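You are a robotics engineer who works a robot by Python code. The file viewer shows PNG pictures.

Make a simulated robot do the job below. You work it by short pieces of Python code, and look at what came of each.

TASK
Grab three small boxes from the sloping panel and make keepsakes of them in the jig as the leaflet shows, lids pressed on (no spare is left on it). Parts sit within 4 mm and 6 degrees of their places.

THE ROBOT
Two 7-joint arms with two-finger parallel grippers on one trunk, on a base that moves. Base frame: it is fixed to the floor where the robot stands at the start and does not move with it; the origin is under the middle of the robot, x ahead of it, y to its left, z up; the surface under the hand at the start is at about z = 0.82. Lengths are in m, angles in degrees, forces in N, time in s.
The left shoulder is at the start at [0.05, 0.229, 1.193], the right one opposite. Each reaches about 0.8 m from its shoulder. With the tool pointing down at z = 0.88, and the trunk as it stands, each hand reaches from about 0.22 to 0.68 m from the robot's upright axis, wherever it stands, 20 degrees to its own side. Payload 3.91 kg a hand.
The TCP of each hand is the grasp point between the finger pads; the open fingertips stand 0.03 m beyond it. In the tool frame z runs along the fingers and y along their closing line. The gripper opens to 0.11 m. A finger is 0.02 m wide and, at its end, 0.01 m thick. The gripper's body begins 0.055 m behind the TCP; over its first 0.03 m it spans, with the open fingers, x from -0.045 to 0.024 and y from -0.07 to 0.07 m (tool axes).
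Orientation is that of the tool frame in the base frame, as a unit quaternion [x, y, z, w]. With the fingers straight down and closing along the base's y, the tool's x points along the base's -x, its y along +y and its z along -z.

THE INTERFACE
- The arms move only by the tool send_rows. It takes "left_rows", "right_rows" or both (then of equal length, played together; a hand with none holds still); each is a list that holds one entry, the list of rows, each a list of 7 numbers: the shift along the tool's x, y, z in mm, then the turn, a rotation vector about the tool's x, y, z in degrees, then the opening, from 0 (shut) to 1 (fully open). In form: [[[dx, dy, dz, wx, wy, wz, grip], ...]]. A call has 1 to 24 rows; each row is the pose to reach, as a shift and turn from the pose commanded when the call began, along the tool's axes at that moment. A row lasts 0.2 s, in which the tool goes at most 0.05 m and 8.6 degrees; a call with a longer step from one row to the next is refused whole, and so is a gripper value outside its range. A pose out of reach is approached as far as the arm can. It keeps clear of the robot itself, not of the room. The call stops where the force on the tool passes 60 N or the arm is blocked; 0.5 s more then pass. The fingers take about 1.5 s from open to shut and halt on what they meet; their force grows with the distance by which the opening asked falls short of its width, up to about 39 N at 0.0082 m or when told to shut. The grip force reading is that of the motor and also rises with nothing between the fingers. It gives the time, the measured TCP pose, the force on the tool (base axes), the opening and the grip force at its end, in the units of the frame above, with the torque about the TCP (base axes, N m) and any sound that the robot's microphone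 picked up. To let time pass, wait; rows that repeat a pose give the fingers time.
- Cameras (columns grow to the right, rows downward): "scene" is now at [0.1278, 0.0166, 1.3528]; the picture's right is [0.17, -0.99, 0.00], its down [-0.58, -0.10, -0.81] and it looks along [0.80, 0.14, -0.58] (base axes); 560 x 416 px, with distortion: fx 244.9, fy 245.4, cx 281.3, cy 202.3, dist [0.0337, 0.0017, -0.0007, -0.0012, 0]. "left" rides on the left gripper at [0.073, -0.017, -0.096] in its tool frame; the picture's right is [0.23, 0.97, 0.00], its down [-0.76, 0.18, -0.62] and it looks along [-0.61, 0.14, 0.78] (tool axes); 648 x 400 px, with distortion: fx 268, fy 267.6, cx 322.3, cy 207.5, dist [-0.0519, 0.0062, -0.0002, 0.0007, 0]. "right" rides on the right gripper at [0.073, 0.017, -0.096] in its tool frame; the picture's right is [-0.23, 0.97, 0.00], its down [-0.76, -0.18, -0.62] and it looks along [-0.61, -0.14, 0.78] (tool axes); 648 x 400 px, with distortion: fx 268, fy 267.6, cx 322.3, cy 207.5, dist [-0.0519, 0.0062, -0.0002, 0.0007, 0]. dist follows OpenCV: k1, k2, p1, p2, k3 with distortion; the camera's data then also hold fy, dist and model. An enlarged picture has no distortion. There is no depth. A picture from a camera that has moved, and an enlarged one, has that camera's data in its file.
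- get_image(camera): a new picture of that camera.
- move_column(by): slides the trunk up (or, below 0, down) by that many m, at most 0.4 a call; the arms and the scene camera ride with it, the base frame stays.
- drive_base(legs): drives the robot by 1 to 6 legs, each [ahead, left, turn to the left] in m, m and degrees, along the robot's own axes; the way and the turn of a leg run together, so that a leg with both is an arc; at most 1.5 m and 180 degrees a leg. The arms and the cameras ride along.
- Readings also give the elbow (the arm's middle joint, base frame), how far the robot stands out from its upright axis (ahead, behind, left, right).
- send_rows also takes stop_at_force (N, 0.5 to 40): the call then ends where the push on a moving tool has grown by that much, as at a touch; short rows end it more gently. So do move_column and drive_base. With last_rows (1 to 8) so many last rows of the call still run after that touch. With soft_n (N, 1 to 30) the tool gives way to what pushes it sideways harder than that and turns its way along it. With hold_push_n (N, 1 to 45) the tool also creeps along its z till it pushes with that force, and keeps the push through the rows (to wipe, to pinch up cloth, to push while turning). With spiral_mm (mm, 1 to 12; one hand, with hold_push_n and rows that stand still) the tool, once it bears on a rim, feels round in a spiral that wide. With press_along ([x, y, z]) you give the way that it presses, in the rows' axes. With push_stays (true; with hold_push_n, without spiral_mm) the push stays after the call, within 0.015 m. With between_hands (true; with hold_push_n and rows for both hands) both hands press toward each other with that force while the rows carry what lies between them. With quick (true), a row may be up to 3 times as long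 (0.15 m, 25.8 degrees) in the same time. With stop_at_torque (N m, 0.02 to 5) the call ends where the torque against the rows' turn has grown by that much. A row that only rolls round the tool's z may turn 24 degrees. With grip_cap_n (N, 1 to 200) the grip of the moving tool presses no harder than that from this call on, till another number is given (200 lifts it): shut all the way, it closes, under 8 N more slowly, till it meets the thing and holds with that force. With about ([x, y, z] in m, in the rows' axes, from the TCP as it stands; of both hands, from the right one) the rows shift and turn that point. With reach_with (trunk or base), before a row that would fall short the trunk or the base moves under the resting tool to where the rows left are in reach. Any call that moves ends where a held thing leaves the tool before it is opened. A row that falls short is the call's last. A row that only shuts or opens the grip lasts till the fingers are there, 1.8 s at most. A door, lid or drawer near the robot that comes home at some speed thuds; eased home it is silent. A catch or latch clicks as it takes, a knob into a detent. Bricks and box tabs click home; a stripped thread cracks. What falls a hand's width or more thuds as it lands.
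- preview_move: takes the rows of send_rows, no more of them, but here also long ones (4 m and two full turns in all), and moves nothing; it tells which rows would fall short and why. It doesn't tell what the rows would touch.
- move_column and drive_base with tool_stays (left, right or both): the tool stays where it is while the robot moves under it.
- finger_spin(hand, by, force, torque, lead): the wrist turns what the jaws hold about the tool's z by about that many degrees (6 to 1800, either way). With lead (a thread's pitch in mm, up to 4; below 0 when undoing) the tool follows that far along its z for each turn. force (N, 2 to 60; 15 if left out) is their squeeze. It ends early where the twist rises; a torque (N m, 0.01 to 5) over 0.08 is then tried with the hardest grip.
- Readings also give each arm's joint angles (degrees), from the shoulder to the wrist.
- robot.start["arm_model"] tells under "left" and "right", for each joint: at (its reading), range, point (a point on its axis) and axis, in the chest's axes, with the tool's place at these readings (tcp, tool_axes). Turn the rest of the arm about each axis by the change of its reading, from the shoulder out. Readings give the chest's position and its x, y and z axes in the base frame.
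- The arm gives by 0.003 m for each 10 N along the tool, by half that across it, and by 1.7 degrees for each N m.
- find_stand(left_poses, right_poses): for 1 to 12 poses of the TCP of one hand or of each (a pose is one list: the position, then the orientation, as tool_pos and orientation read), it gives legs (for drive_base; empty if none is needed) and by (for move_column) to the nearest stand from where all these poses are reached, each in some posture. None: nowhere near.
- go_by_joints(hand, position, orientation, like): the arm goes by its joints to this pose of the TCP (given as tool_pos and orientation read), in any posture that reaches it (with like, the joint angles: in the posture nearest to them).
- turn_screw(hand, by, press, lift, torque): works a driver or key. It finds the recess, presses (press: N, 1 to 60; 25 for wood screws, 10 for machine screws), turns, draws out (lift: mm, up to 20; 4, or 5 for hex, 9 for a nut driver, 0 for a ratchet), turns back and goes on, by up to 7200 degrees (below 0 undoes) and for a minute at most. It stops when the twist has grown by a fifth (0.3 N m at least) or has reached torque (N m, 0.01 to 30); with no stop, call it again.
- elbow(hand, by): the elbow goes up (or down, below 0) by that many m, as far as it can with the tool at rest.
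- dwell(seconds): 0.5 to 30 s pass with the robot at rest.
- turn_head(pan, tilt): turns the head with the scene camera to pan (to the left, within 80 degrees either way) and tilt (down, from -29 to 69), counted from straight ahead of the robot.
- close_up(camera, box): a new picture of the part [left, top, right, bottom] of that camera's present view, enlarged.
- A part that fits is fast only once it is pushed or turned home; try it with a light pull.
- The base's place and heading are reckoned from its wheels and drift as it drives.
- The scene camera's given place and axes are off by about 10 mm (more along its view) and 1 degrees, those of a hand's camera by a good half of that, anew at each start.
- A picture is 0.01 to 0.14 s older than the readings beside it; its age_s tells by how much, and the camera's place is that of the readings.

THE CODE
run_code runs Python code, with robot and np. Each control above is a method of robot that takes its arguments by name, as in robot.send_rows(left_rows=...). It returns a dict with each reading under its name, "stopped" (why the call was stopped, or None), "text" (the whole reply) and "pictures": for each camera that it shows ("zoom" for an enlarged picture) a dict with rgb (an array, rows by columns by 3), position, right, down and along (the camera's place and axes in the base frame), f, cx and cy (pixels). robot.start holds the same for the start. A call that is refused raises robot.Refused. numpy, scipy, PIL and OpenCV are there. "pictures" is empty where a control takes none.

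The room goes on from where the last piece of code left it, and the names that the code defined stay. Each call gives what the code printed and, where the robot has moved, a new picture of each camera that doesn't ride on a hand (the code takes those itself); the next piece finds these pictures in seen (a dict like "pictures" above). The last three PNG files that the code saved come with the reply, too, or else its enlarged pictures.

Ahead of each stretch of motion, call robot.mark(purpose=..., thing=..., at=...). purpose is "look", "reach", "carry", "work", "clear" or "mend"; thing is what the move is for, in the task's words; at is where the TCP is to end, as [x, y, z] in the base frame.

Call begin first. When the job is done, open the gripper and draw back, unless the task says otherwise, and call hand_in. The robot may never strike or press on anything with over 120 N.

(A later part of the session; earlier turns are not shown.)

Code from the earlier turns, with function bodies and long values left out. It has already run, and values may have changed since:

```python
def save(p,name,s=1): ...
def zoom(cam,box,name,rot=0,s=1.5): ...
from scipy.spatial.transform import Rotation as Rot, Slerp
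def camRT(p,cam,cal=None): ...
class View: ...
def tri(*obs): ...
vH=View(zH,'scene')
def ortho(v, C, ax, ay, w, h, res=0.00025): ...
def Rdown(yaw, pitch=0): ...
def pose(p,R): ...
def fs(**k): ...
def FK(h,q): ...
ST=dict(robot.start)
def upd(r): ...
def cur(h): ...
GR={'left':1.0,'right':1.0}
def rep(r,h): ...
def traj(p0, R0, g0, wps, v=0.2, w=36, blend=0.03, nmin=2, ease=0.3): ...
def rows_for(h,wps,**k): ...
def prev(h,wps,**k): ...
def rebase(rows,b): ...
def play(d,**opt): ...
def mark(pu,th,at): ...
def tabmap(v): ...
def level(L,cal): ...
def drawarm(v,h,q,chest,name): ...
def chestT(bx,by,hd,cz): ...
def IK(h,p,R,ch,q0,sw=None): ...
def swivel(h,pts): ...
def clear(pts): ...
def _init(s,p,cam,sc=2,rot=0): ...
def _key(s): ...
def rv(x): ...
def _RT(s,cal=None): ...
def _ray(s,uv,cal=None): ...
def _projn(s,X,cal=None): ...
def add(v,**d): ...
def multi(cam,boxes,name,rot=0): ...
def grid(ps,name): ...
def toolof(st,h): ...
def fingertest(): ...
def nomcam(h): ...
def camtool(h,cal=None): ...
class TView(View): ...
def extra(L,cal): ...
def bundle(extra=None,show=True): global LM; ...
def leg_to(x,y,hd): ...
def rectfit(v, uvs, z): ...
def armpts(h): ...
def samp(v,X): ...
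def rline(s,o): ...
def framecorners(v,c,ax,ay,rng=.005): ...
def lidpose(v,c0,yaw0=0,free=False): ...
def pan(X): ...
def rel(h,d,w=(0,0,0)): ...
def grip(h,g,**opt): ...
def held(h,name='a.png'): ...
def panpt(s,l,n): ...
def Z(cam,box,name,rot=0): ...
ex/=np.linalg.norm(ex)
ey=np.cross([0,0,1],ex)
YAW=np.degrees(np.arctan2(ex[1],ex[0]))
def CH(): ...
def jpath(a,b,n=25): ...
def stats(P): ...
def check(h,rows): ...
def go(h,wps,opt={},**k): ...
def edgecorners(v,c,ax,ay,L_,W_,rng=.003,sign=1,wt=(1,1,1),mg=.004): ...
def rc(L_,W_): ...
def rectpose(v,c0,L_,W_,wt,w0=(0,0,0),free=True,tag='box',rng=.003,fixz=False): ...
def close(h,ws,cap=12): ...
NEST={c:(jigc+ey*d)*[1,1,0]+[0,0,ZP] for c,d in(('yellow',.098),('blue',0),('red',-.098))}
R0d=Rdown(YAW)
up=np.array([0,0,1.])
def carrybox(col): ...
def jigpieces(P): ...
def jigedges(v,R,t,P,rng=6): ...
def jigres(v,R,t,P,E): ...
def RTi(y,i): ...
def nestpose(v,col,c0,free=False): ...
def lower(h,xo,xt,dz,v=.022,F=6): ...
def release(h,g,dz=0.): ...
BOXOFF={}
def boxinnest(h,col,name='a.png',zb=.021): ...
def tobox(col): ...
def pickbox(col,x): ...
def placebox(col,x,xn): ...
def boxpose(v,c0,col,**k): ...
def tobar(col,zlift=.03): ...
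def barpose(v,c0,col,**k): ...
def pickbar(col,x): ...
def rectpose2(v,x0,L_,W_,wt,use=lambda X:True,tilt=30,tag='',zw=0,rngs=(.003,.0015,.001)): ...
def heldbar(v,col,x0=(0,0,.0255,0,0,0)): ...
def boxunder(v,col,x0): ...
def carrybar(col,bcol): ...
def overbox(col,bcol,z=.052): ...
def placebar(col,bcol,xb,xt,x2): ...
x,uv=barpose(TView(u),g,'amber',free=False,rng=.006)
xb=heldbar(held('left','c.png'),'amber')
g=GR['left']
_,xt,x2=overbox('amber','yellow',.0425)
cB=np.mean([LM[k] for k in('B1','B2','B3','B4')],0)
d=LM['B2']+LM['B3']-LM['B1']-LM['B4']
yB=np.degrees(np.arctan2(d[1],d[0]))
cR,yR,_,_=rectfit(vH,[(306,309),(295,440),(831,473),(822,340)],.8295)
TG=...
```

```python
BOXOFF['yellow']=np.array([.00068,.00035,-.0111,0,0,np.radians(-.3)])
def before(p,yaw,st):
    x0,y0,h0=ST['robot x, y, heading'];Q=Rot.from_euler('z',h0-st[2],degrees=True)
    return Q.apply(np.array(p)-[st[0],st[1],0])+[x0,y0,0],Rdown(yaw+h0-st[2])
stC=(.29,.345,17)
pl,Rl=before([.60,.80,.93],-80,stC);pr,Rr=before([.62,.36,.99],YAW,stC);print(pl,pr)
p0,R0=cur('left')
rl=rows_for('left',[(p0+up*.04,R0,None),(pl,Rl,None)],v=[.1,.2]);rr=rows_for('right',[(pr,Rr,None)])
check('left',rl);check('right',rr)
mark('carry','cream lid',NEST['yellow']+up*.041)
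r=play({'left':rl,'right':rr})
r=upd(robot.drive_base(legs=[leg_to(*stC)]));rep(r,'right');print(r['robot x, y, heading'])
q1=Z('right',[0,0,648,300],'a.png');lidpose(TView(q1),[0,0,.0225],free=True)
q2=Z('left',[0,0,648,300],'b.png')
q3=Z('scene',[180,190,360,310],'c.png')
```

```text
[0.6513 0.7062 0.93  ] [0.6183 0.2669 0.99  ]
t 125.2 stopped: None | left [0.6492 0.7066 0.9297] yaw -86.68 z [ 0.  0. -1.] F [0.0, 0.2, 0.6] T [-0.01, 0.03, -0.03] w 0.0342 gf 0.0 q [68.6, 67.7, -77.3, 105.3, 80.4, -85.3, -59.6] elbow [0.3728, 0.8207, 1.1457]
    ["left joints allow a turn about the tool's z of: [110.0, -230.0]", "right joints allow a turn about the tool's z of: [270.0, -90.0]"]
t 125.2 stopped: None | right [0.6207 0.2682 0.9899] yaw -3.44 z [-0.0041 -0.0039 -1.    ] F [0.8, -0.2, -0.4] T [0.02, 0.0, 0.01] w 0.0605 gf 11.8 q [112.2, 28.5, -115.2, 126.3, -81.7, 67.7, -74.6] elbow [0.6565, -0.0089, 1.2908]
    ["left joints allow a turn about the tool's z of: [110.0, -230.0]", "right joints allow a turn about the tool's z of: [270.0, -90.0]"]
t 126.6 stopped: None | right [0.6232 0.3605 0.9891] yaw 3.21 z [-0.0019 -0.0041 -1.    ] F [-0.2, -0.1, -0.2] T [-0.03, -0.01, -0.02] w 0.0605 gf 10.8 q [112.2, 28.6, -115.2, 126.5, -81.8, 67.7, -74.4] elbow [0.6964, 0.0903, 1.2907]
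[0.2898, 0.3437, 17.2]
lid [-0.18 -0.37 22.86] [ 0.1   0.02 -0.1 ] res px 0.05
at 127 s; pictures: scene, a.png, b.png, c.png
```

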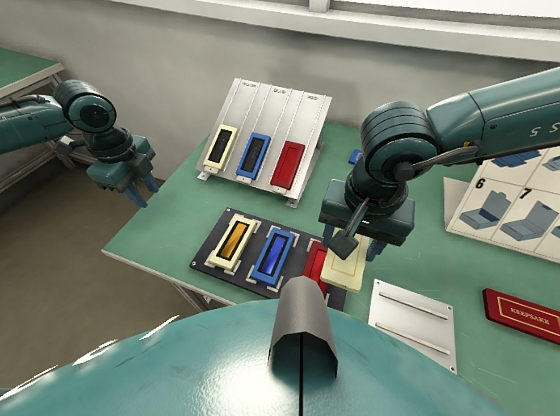

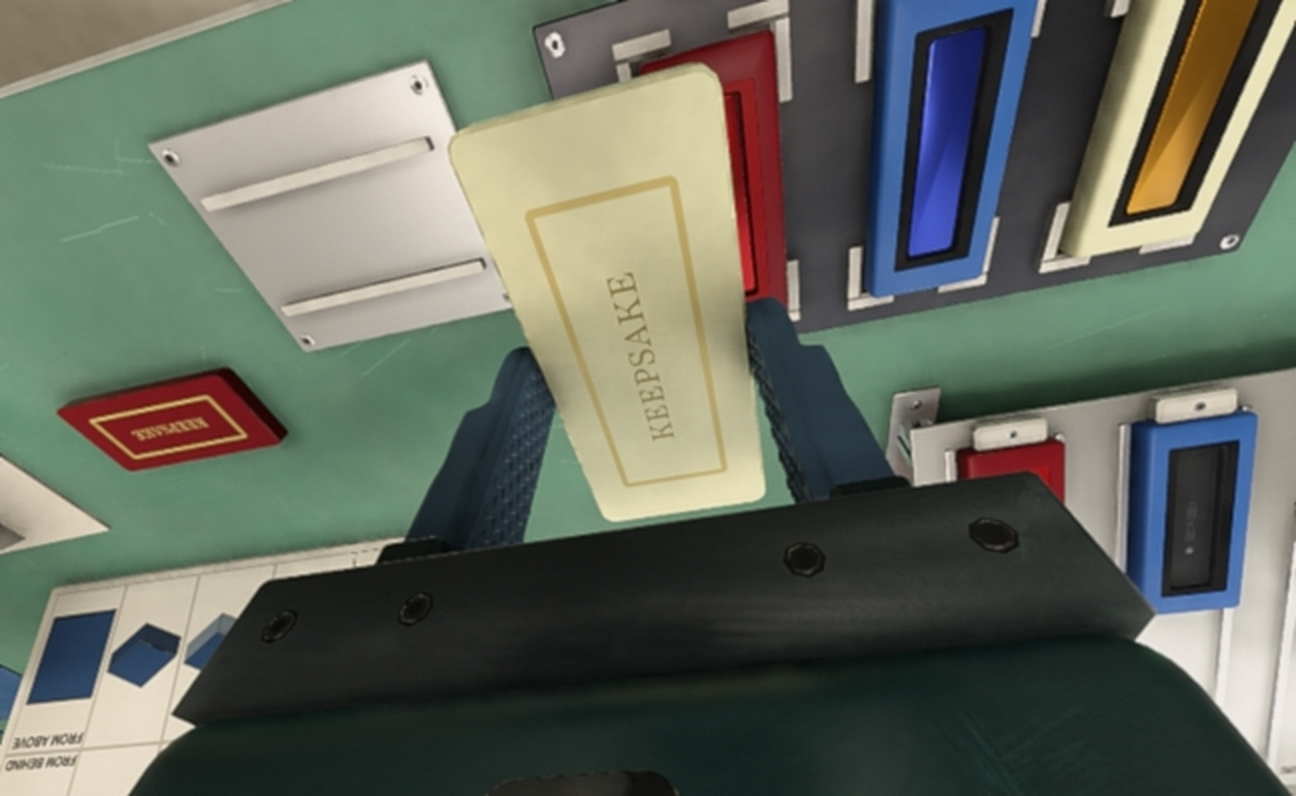

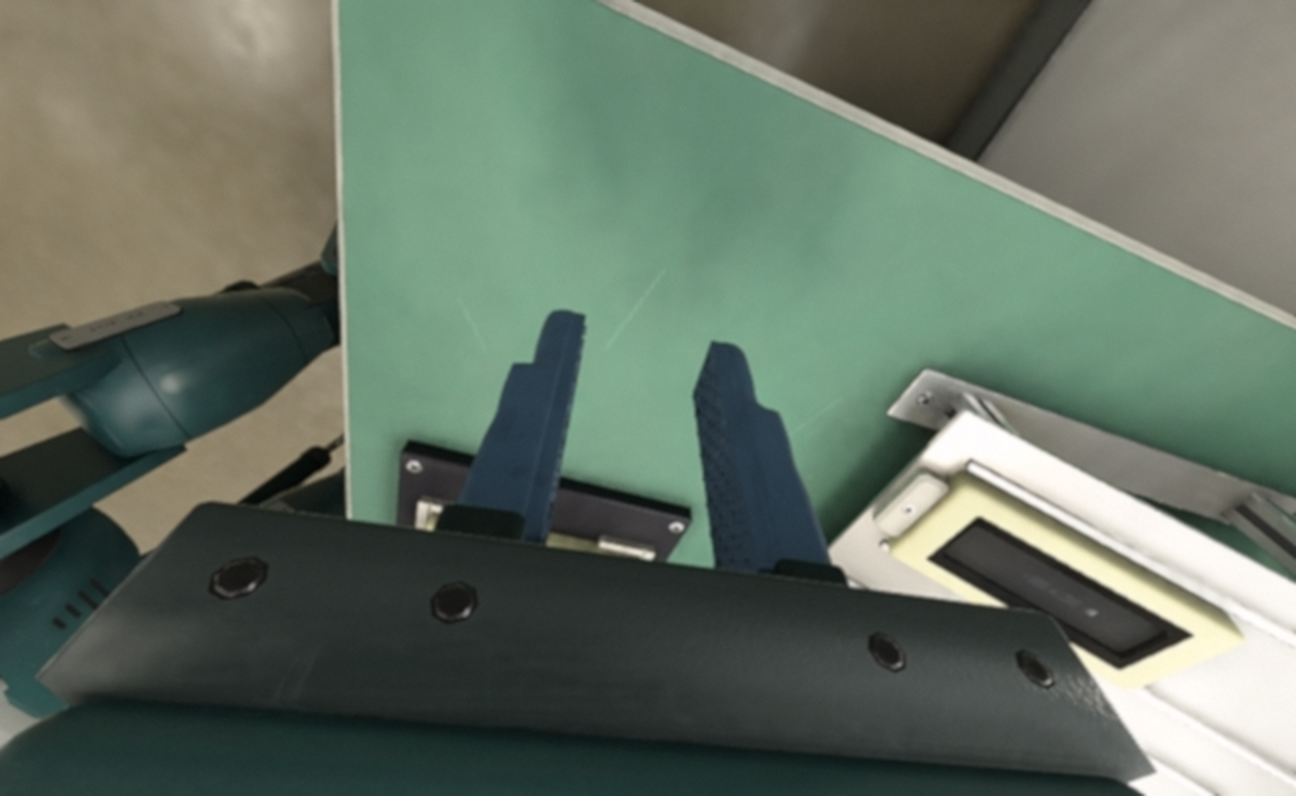

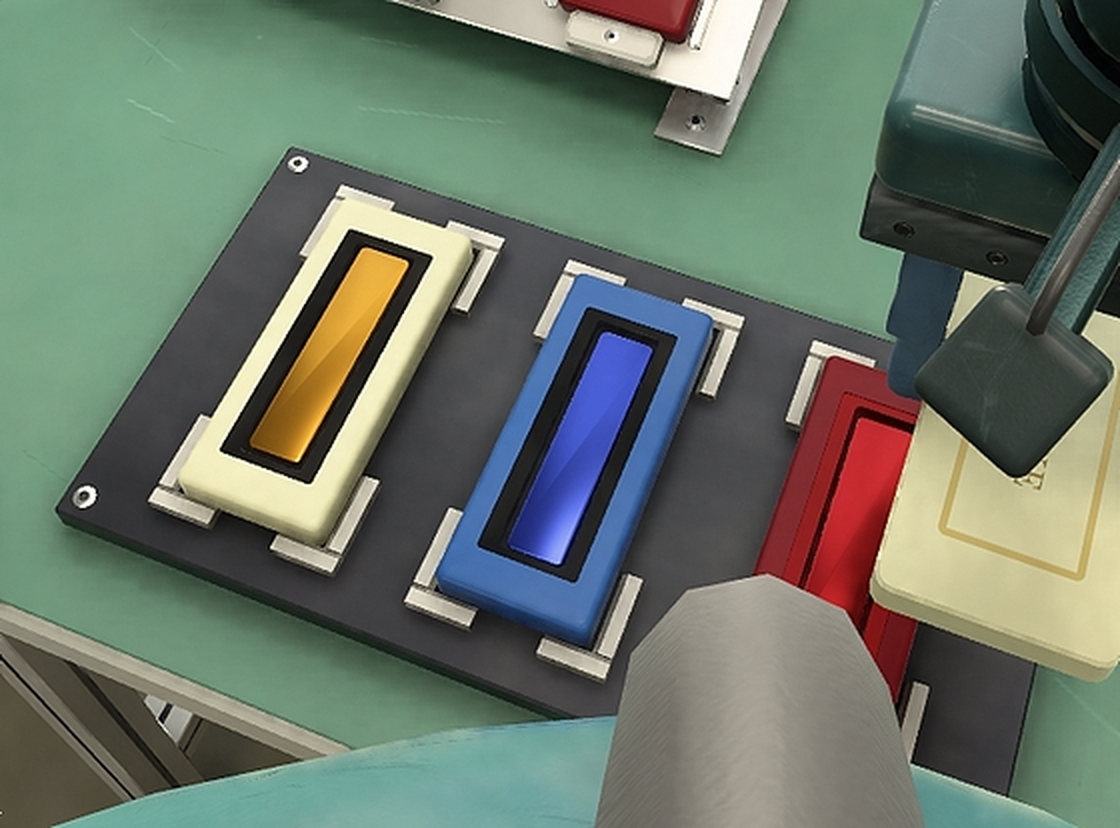

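```python
def findnest(v,h,col):
    p,R=cur(h);g=R.inv().apply(NEST[col]+up*.0042-p);xn=nestpose(TView(v),col,g,True);print('expected',(g*1000).round(1))
    return xn,p+R.apply(xn[:3])-up*.0042-NEST[col]
xn,dN=findnest(q1,'right','blue');print(dN)
p,R=cur('right');print(TView(q1).proj(R.inv().apply(np.array([LM[k] for k in('J1','J3','P1')])+dN-p)))
```

```text
nest [  1.7  134.93 154.66] [ 0.15 -0.37  0.07] 104 med px 0.34
expected [  2.1 135.7 154.4]
[ 0.0005 -0.0008 -0.0003]
[[ 553.548    44.6714]
 [1231.8404  239.9631]
 [ 168.4121  159.0516]]
at 127 s; pictures: none, as the robot has not moved
```

```python
N=NEST['yellow']+dN-ex*.0007+ey*.0006
r=go('right',[(N+up*.085-ey*.01,R0d,None),(N+up*.054,R0d,None)],v=[.18,.07])
def overlid(col,zn=.0497,zl=.0228):
    u=Z('right',[0,0,648,300],'a.png');xl,_=lidpose(TView(u),[0,0,zl],free=True);xn=nestpose(TView(u),col,[0,0,zn],True)
    o=BOXOFF[col];xt=xn.copy();xt[:3]+=rv(xn[3:])@[o[0],o[1],-.0111];xt[5]+=o[5]
    d=xt-xl;print('box - lid',(d[:3]*1000).round(2),np.degrees(d[3:]).round(2));return xl,xt
xl,xt=overlid('yellow')
q4=Z('scene',[185,195,285,285],'c.png')
```

```text
t 129.4 stopped: None | right [0.6059 0.5927 0.883 ] yaw 3.21 z [-0.0019 -0.0041 -1.    ] F [0.6, -0.4, -0.2] T [0.01, 0.0, 0.04] w 0.0605 gf 11.7 q [91.2, -15.2, -114.3, 74.4, -81.7, 66.8, -78.8] elbow [0.6542, 0.3222, 1.1889]
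    ["right joints allow a turn about the tool's z of: [250.0, -90.0]"]
lid [-0.18 -0.35 22.83] [ 0.11  0.06 -0.1 ] res px 0.01
nest [-2.55 -0.8  49.72] [-0.04  0.07 -0.04] 143 med px 0.14
box - lid [-1.7  -0.1  15.79] [-0.16  0.01 -0.24]
at 129 s; pictures: scene, a.png, c.png
```

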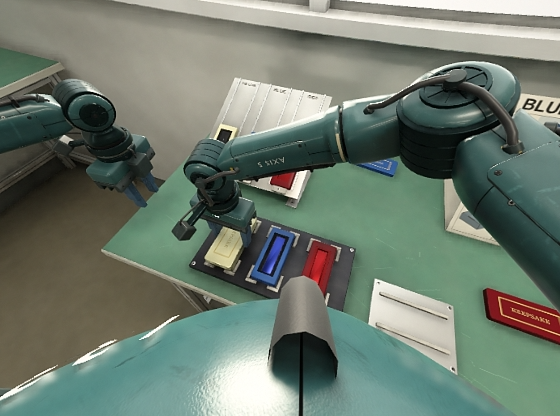

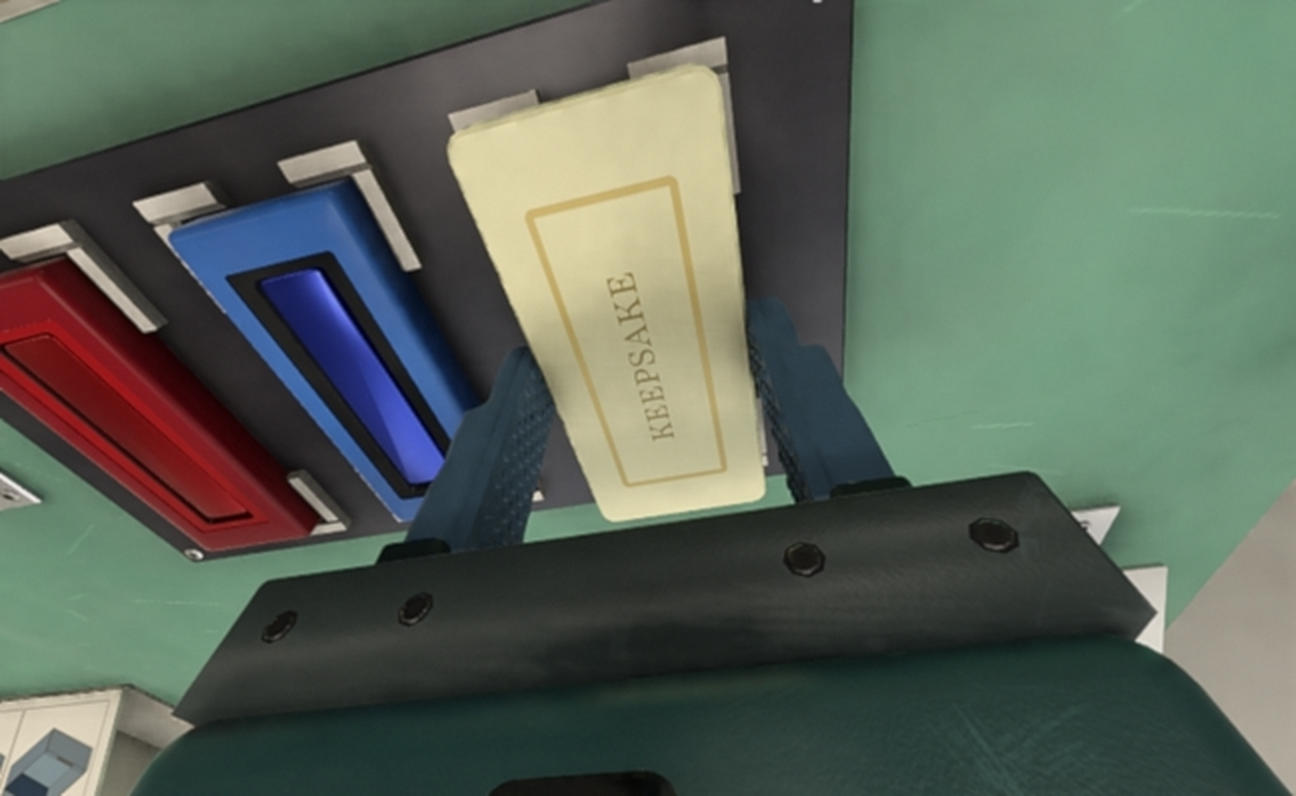

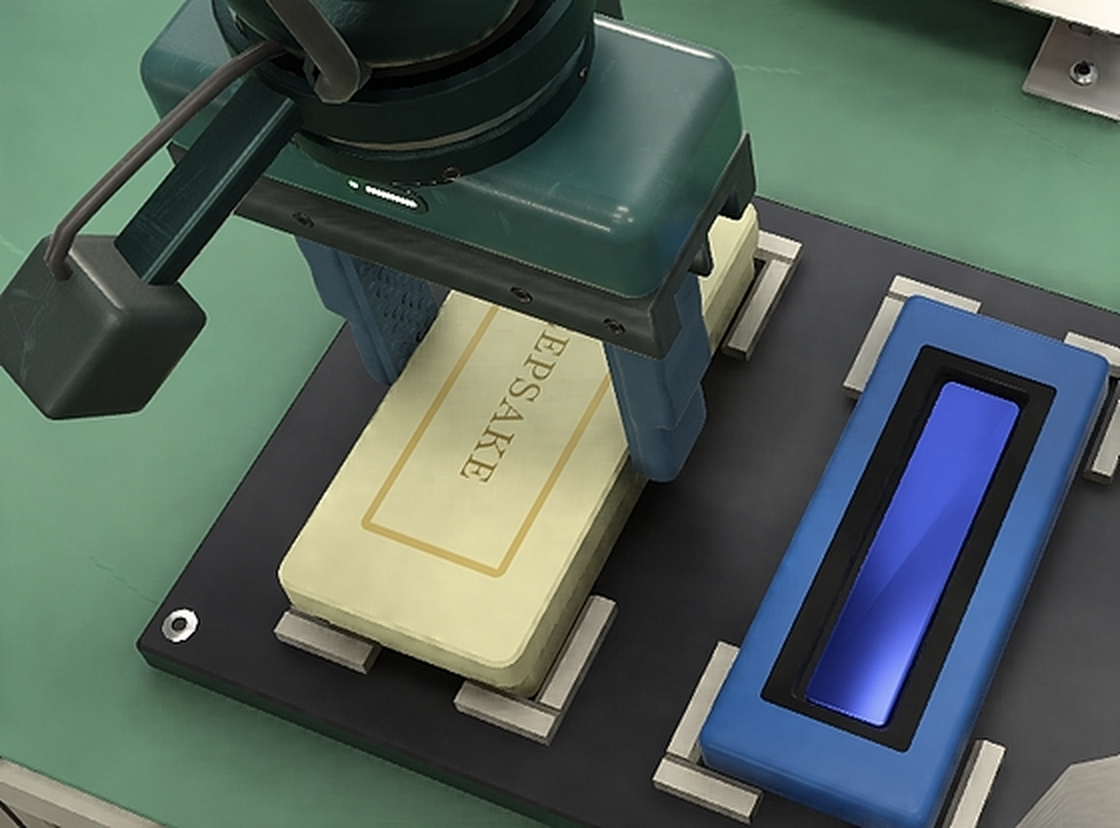

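```python
def step(h,d,w=(0,0,0),n=3,g=None,**opt):
    g0=GR[h];g=g0 if g is None else g
    return play({h:[[float(a*(i+1)/n) for a in list(d)+list(w)]+[g0+(g-g0)*(i+1)/n] for i in range(n)]},**opt)
d=xt-xl
r=step('right',[d[0]*1000,d[1]*1000,d[2]*1000-12],[0,0,np.degrees(d[5])],n=2)
xl,xt=overlid('yellow',.046)
```

```text
t 130.0 stopped: None | right [0.6085 0.5923 0.8804] yaw 3.78 z [-0.0019 -0.0021 -1.    ] F [1.1, -0.8, 0.6] T [0.0, -0.01, -0.01] w 0.0605 gf 11.4 q [90.8, -15.1, -114.5, 74.0, -81.9, 66.6, -79.6] elbow [0.6575, 0.3199, 1.1851]
    ["right joints allow a turn about the tool's z of: [250.0, -90.0]"]
lid [-0.2  -0.35 22.87] [ 0.14  0.03 -0.1 ] res px 0.05
nest [-0.15 -0.47 46.57] [-0.01  0.15  0.47] 146 med px 0.13
box - lid [ 0.7   0.24 12.6 ] [-0.15  0.12  0.27]
at 130 s; pictures: scene, a.png
```

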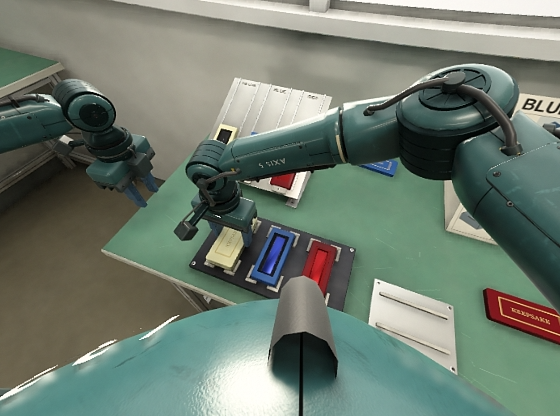

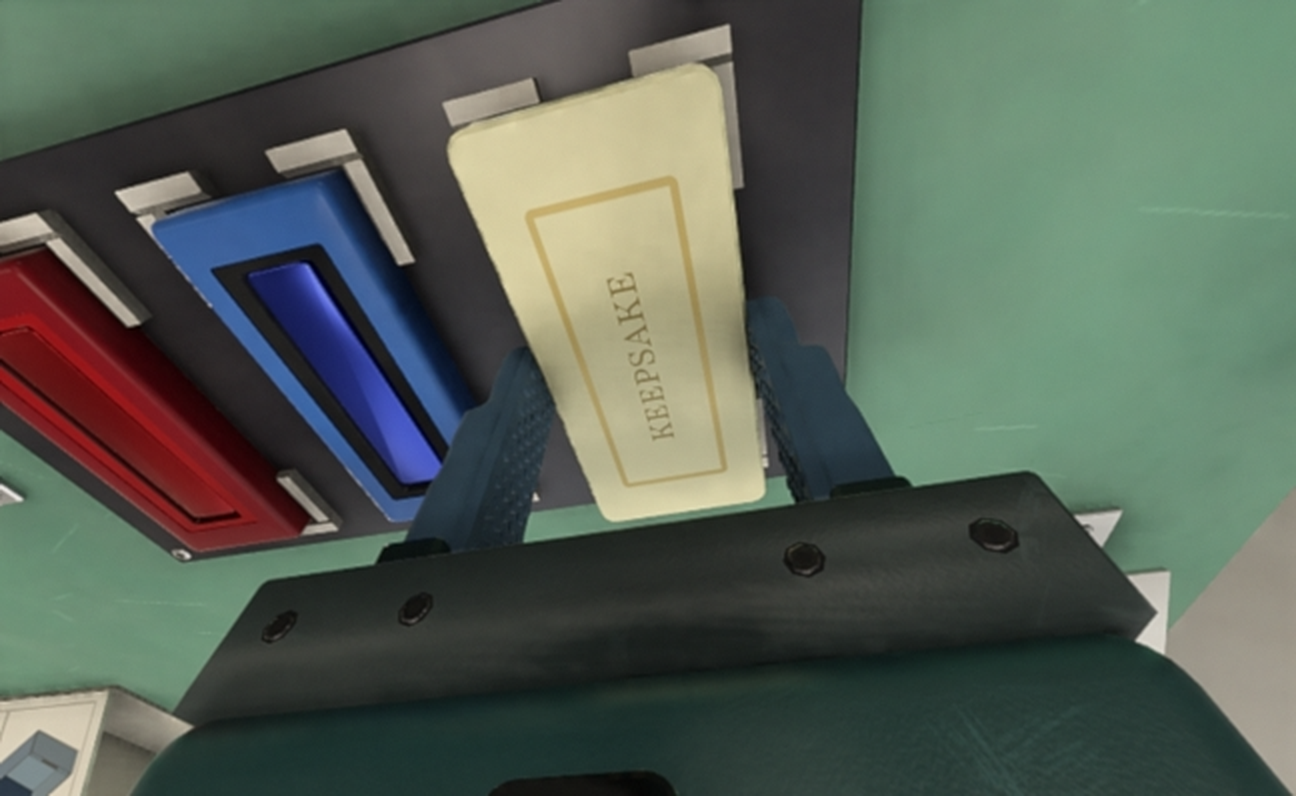

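```python
mark('work','cream lid',cur('right')[0]-up*.0105)
def slideon(dx,dy,dz,F=6,n=7):
    g=GR['right']
    return play({'right':[[float(dx),float(dy),float(dz*(i+1)/n),0,0,0,g] for i in range(n)]},stop_at_force=F)
r=slideon(.4,.1,10.5)
xl,xt=overlid('yellow',.0466-(.8804-cur('right')[0][2]))
q4=Z('scene',[185,195,285,285],'c.png')
```

```text
t 131.7 stopped: None | right [0.6077 0.5926 0.8712] yaw 3.78 z [-0.0019 -0.0021 -1.    ] F [-1.0, 0.2, 0.6] T [0.03, -0.04, -0.01] w 0.0605 gf 11.0 q [89.6, -15.4, -115.3, 73.2, -82.5, 65.9, -79.7] elbow [0.6531, 0.324, 1.1804]
    ["right joints allow a turn about the tool's z of: [250.0, -90.0]", 'heard: snap']
lid [-0.18 -0.36 22.84] [ 0.09  0.06 -0.08] res px 0.03
nest [-0.52 -0.48 36.79] [-0.05  0.09  0.45] 140 med px 0.14
box - lid [0.32 0.23 2.85] [-0.15  0.03  0.23]
at 132 s; pictures: scene, a.png, c.png
```

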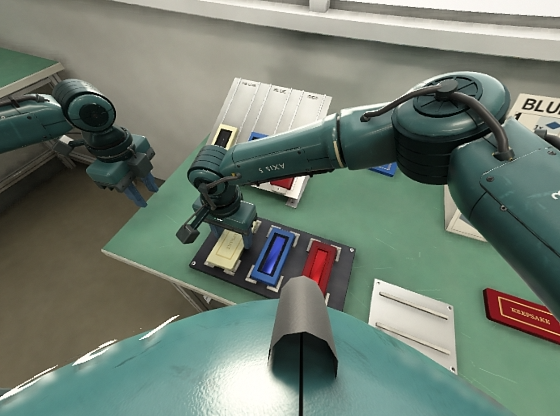

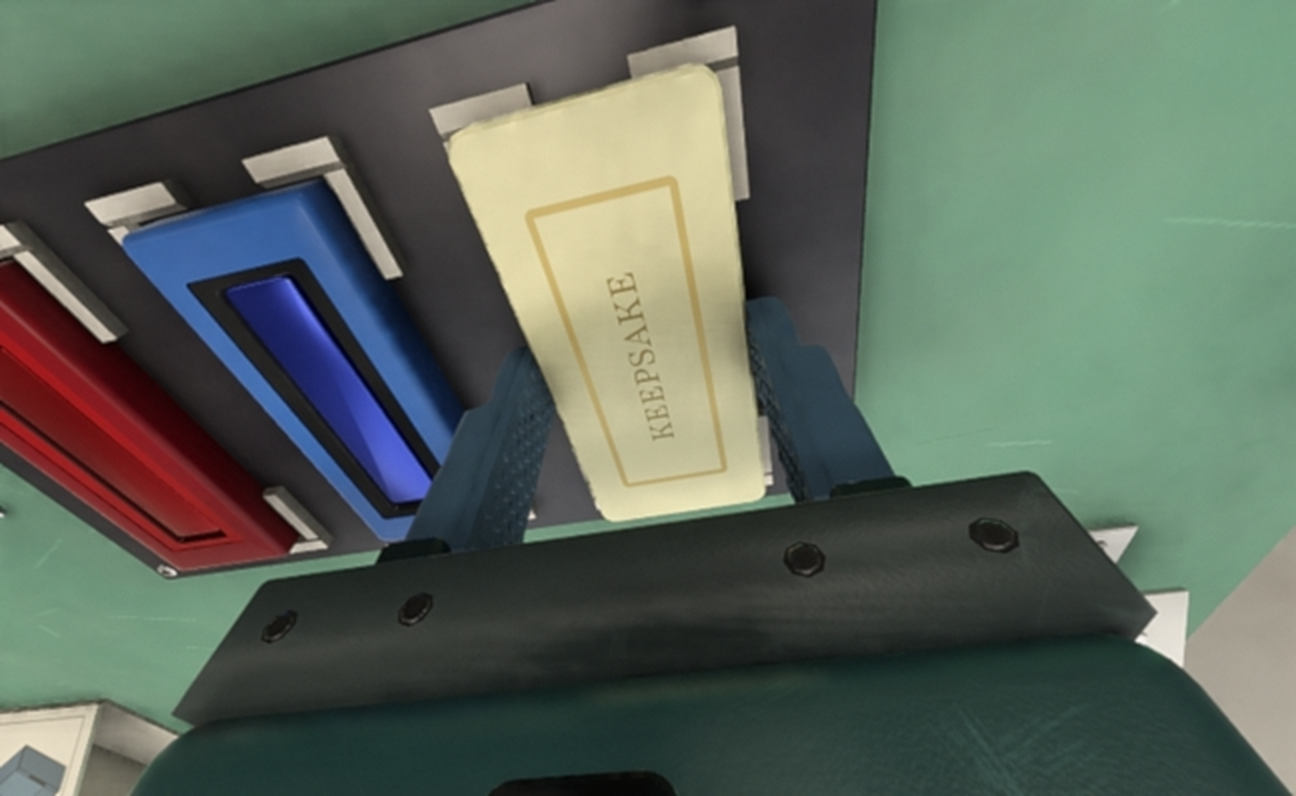

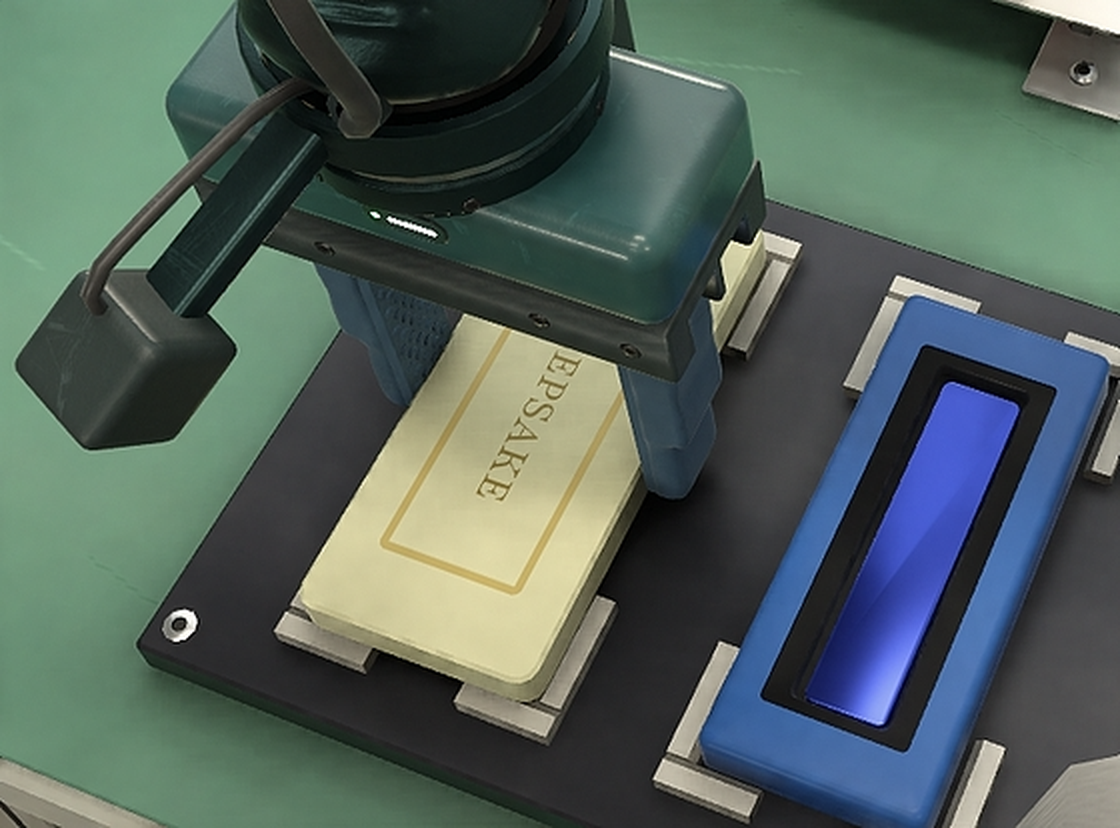

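```python
g=GR['right']
r=play({'right':[[0,0,z,0,0,0,g] for z in(1.5,3,4.2,4.2,4.2)]},stop_at_force=14);print(r.get('right_mean force'))
xl,xt=overlid('yellow',.0355)
q5=Z('scene',[200,240,250,280],'c.png')
```

```text
t 132.9 stopped: None | right [0.6064 0.5937 0.8701] yaw 3.67 z [ 0.0001 -0.002  -1.    ] F [-0.1, -1.0, 9.2] T [-0.07, 0.03, 0.01] w 0.0605 gf 11.6 q [89.5, -15.5, -115.4, 73.2, -82.7, 65.7, -79.7] elbow [0.6572, 0.324, 1.1815]
    ["right joints allow a turn about the tool's z of: [250.0, -90.0]"]
[-0.02, -1.45, 9.13]
lid [-0.18 -0.38 22.67] [ 0.09  0.14 -0.1 ] res px 0.03
nest [-0.49 -0.61 35.95] [0.09 0.17 0.43] 139 med px 0.12
box - lid [0.34 0.14 2.18] [0.01 0.03 0.23]
at 133 s; pictures: scene, a.png, c.png
```

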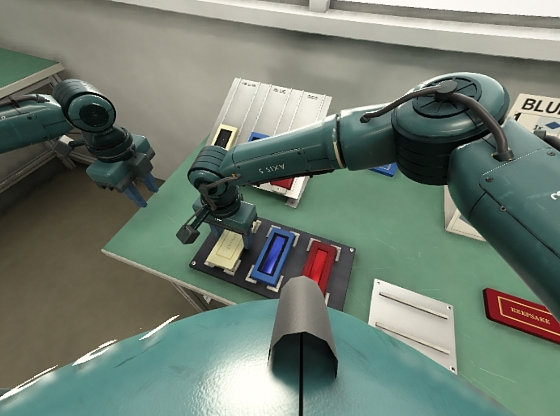

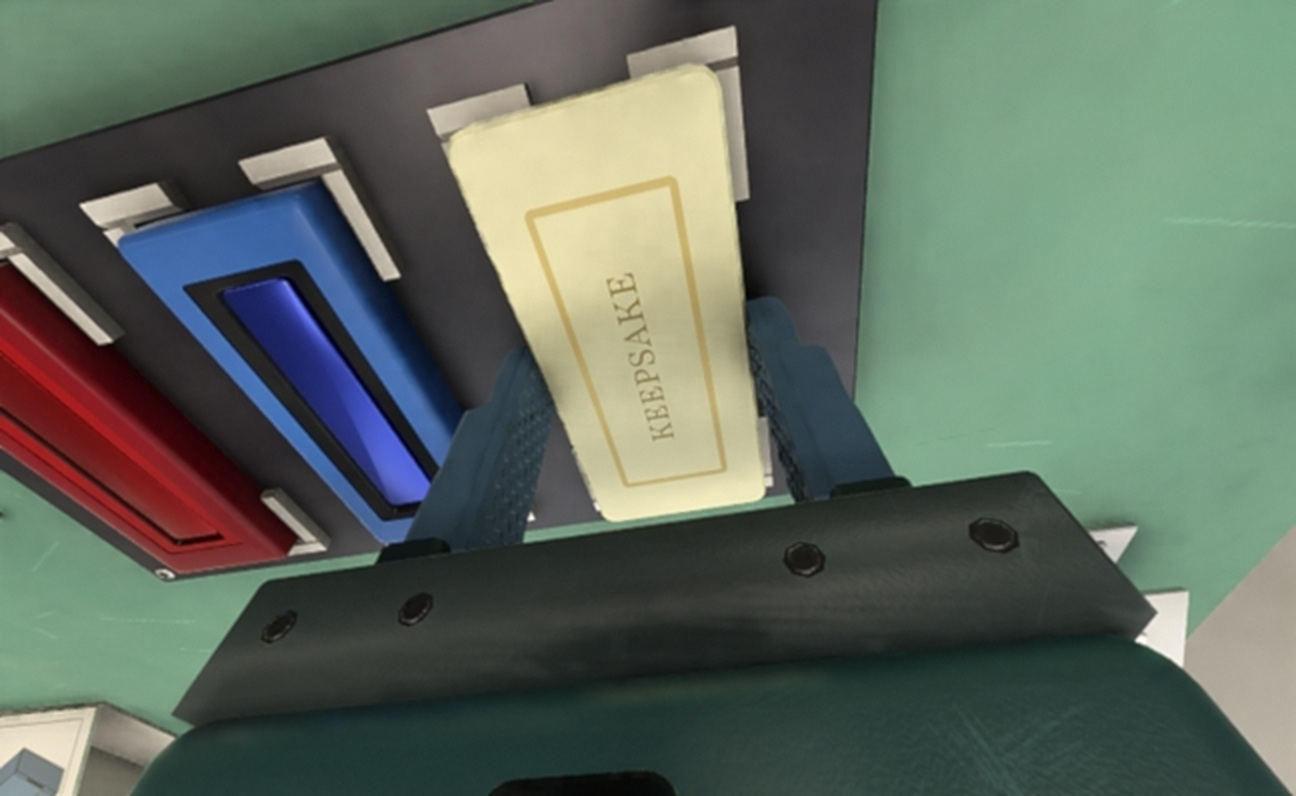

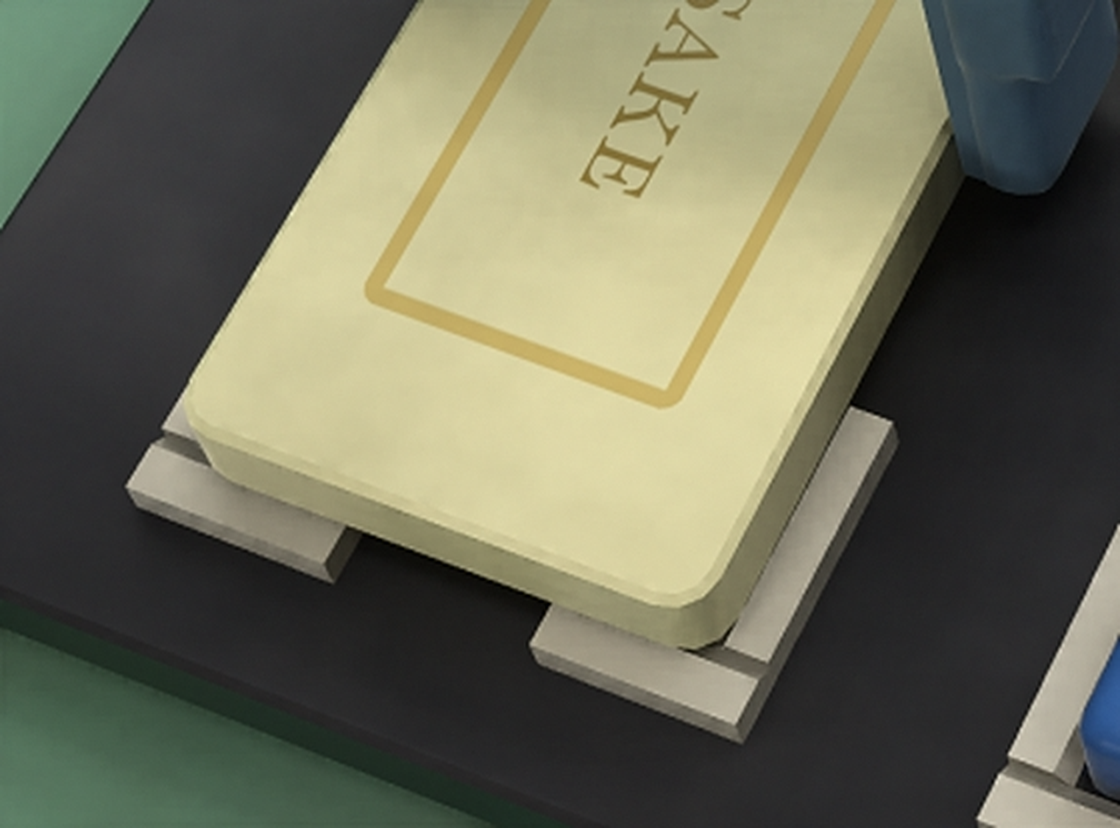

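```python
r=play({'right':[[0,0,z,0,0,0,g] for z in(-3.5,-7,-7,-7,-7,-7)]});print(r.get('right_mean force'),r.get('left_mean force'))
xl,xt=overlid('yellow',.039)
q5=Z('scene',[200,240,250,280],'c.png');Z('left',[190,215,360,290],'b.png',180)
```

```text
t 134.2 stopped: None | right [0.6068 0.5908 0.8735] yaw 3.67 z [ 0.0001 -0.002  -1.    ] F [-0.3, 0.3, 0.1] T [0.02, -0.02, -0.01] w 0.0605 gf 11.0 q [90.0, -15.2, -115.1, 74.0, -82.6, 65.9, -79.2] elbow [0.6554, 0.3208, 1.1817]
    ["right joints allow a turn about the tool's z of: [250.0, -90.0]"]
[1.04, -0.12, -0.58] [-0.15, 0.34, 0.11]
lid [-0.19 -0.36 22.69] [ 0.08  0.14 -0.1 ] res px 0.05
nest [-1.71  0.2  39.17] [0.14 0.13 0.42] 138 med px 0.13
box - lid [-0.86  0.93  5.38] [ 0.06 -0.01  0.22]
at 134 s; pictures: scene, a.png, c.png, b.png
```

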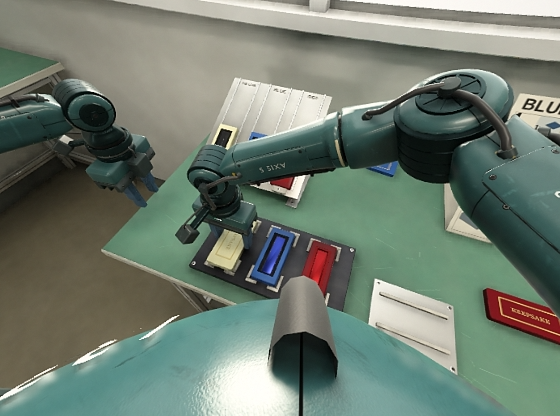

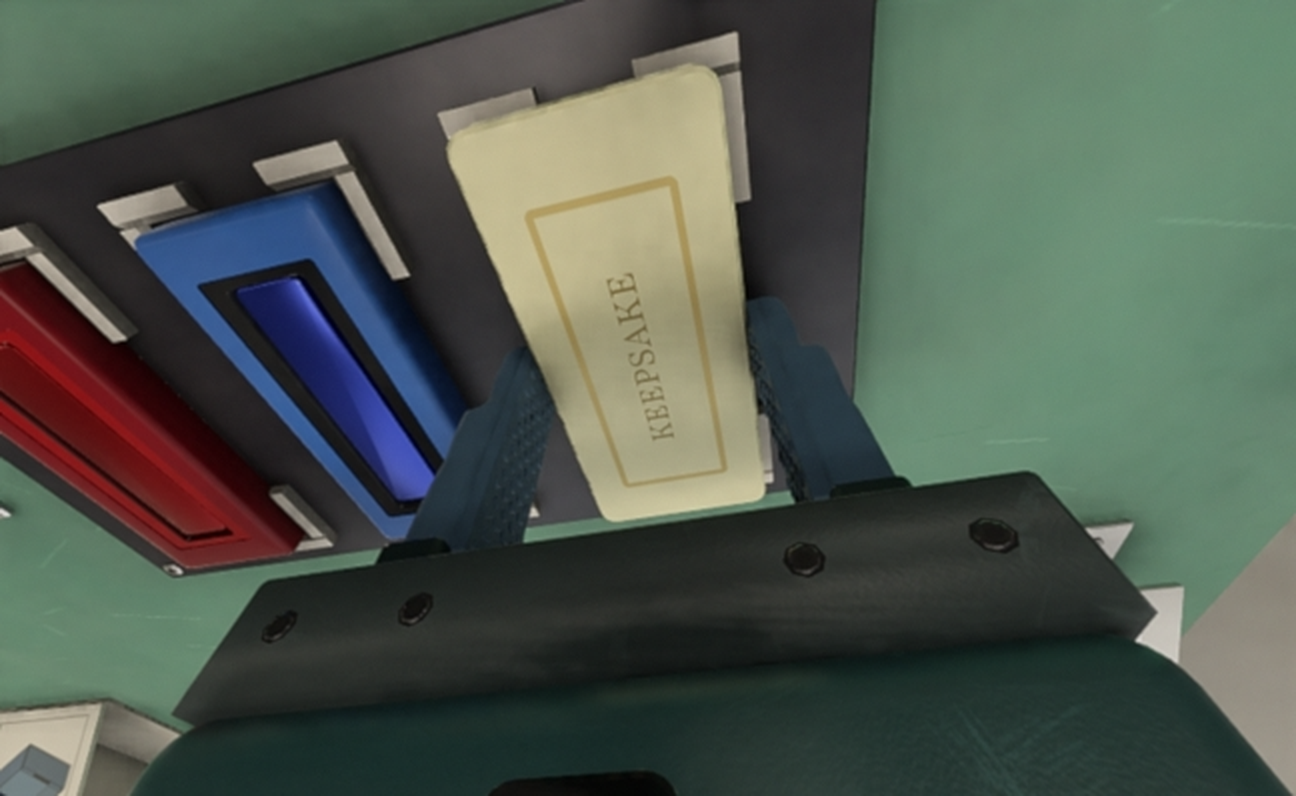

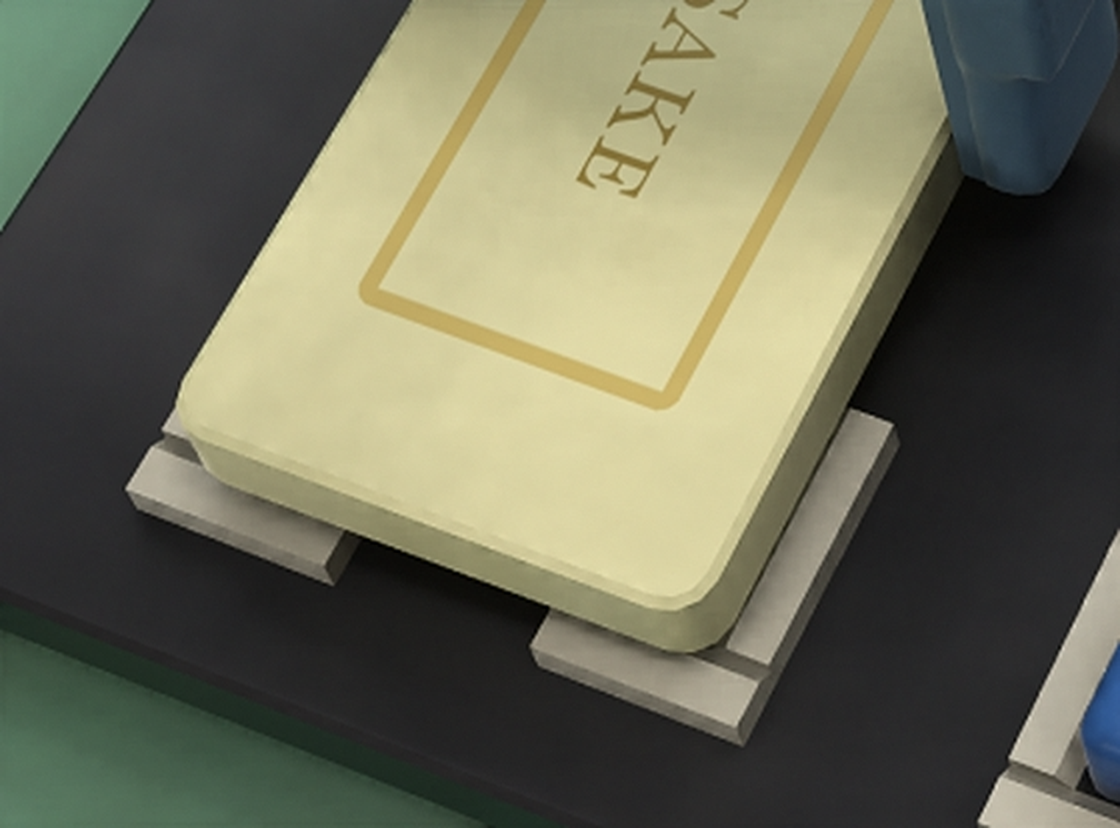

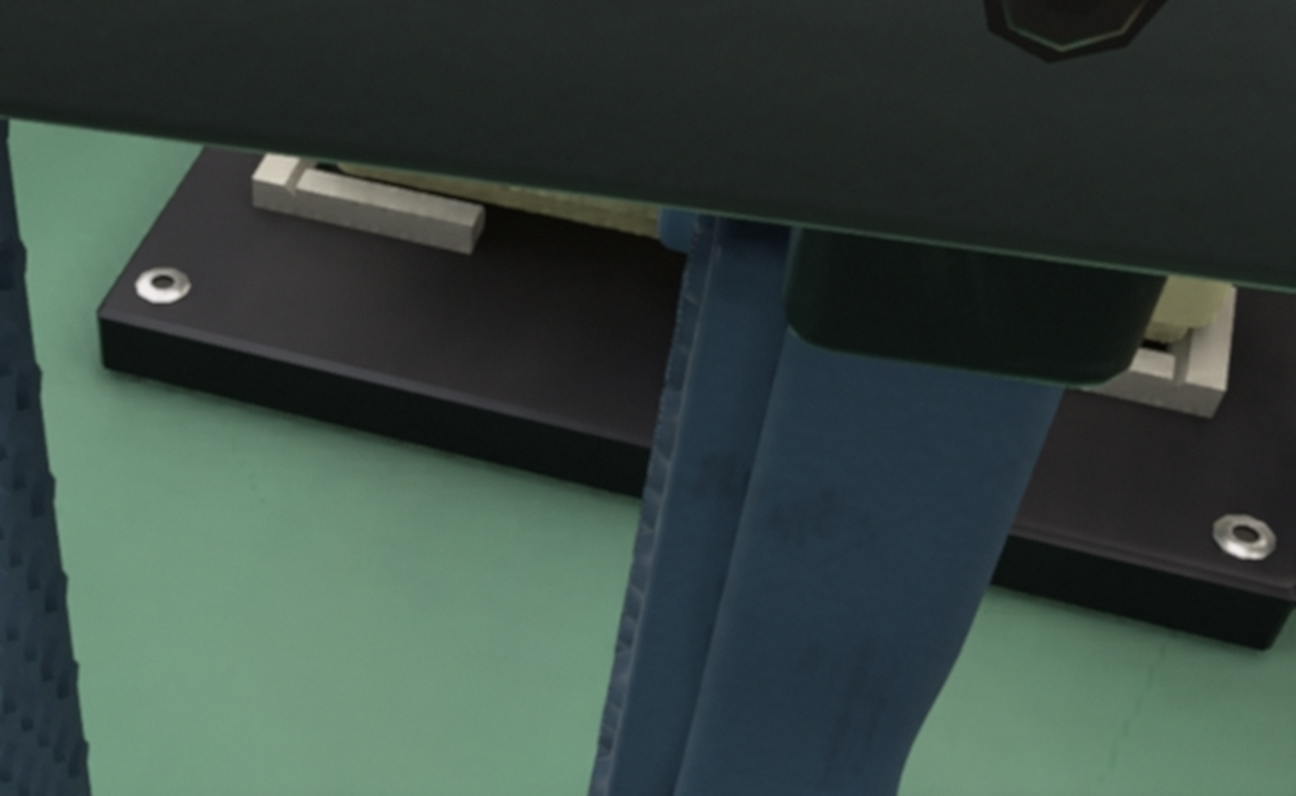

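```python
def setback(col,xl,xt):
    o=BOXOFF[col];d=(xt-xl)[:3]*1000-[o[0]*1000,o[1]*1000,0]
    r=step('right',[d[0]*.6,d[1]*.6,d[2]-2.2+1.2],n=2,stop_at_force=10)
    xl,xt=overlid(col,.036);assert (xt-xl)[2]<.003
    mark('clear',col+' lid',cur('right')[0]+up*.04)
    r=release('right',74,-.5)
    xl,xt=overlid(col,.036)
setback('yellow',xl,xt)
p0,R0=cur('right');cRn=cR+dN
mark('reach','red lid',cRn+up*.023)
r=go('right',[(p0+up*.045,R0,None),(cRn+up*.09+ey*.015,Rdown(yR),None),(cRn+up*.05,Rdown(yR),None)],v=[.1,.2,.1])
v=held('right','b.png');x,uv=lidpose(TView(v),[0,0,.05],free=True)
```

```text
t 134.8 stopped: None | right [0.6083 0.5913 0.8699] yaw 3.78 z [-0.0019 -0.0021 -1.    ] F [0.3, -0.6, 3.6] T [-0.03, 0.01, 0.04] w 0.0605 gf 11.7 q [89.5, -15.3, -115.3, 73.5, -82.8, 65.7, -79.6] elbow [0.6552, 0.323, 1.1802]
    ["right joints allow a turn about the tool's z of: [250.0, -90.0]"]
lid [-0.18 -0.37 22.64] [ 0.03  0.02 -0.09] res px 0.02
nest [-0.62 -0.07 36.  ] [0.1  0.08 0.45] 141 med px 0.14
box - lid [0.22 0.68 2.26] [0.07 0.06 0.24]
t 135.8 stopped: None | right [0.6079 0.5918 0.869 ] yaw 3.78 z [-0.0019 -0.0021 -1.    ] F [0.4, -0.3, -0.5] T [-0.02, -0.02, 0.03] w 0.0738 gf 0.1 q [89.4, -15.3, -115.4, 73.2, -82.8, 65.7, -79.7] elbow [0.657, 0.3206, 1.1781]
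    ["right joints allow a turn about the tool's z of: [250.0, -90.0]"]
lid [ 0.17 -0.57 21.4 ] [ 0.01  0.06 -0.05] res px 0.02
nest [-0.3  -0.3  34.94] [0.11 0.12 0.49] 144 med px 0.14
box - lid [0.18 0.65 2.44] [0.1  0.06 0.23]
t 140.5 stopped: None | right [0.7061 0.012  0.8782] yaw -86.51 z [-0.0044  0.0041 -1.    ] F [-0.4, 0.0, -0.7] T [-0.01, 0.01, -0.02] w 0.0738 gf 0.1 q [98.6, 95.0, -123.0, 117.0, -102.0, 68.7, -52.2] elbow [0.4838, -0.1589, 1.1813]
    ["right joints allow a turn about the tool's z of: [220.0, -120.0]"]
lid [-2.73 -1.96 48.84] [-0.22 -0.24  0.13] res px 0.08
at 140 s; pictures: scene, a.png, b.png
```

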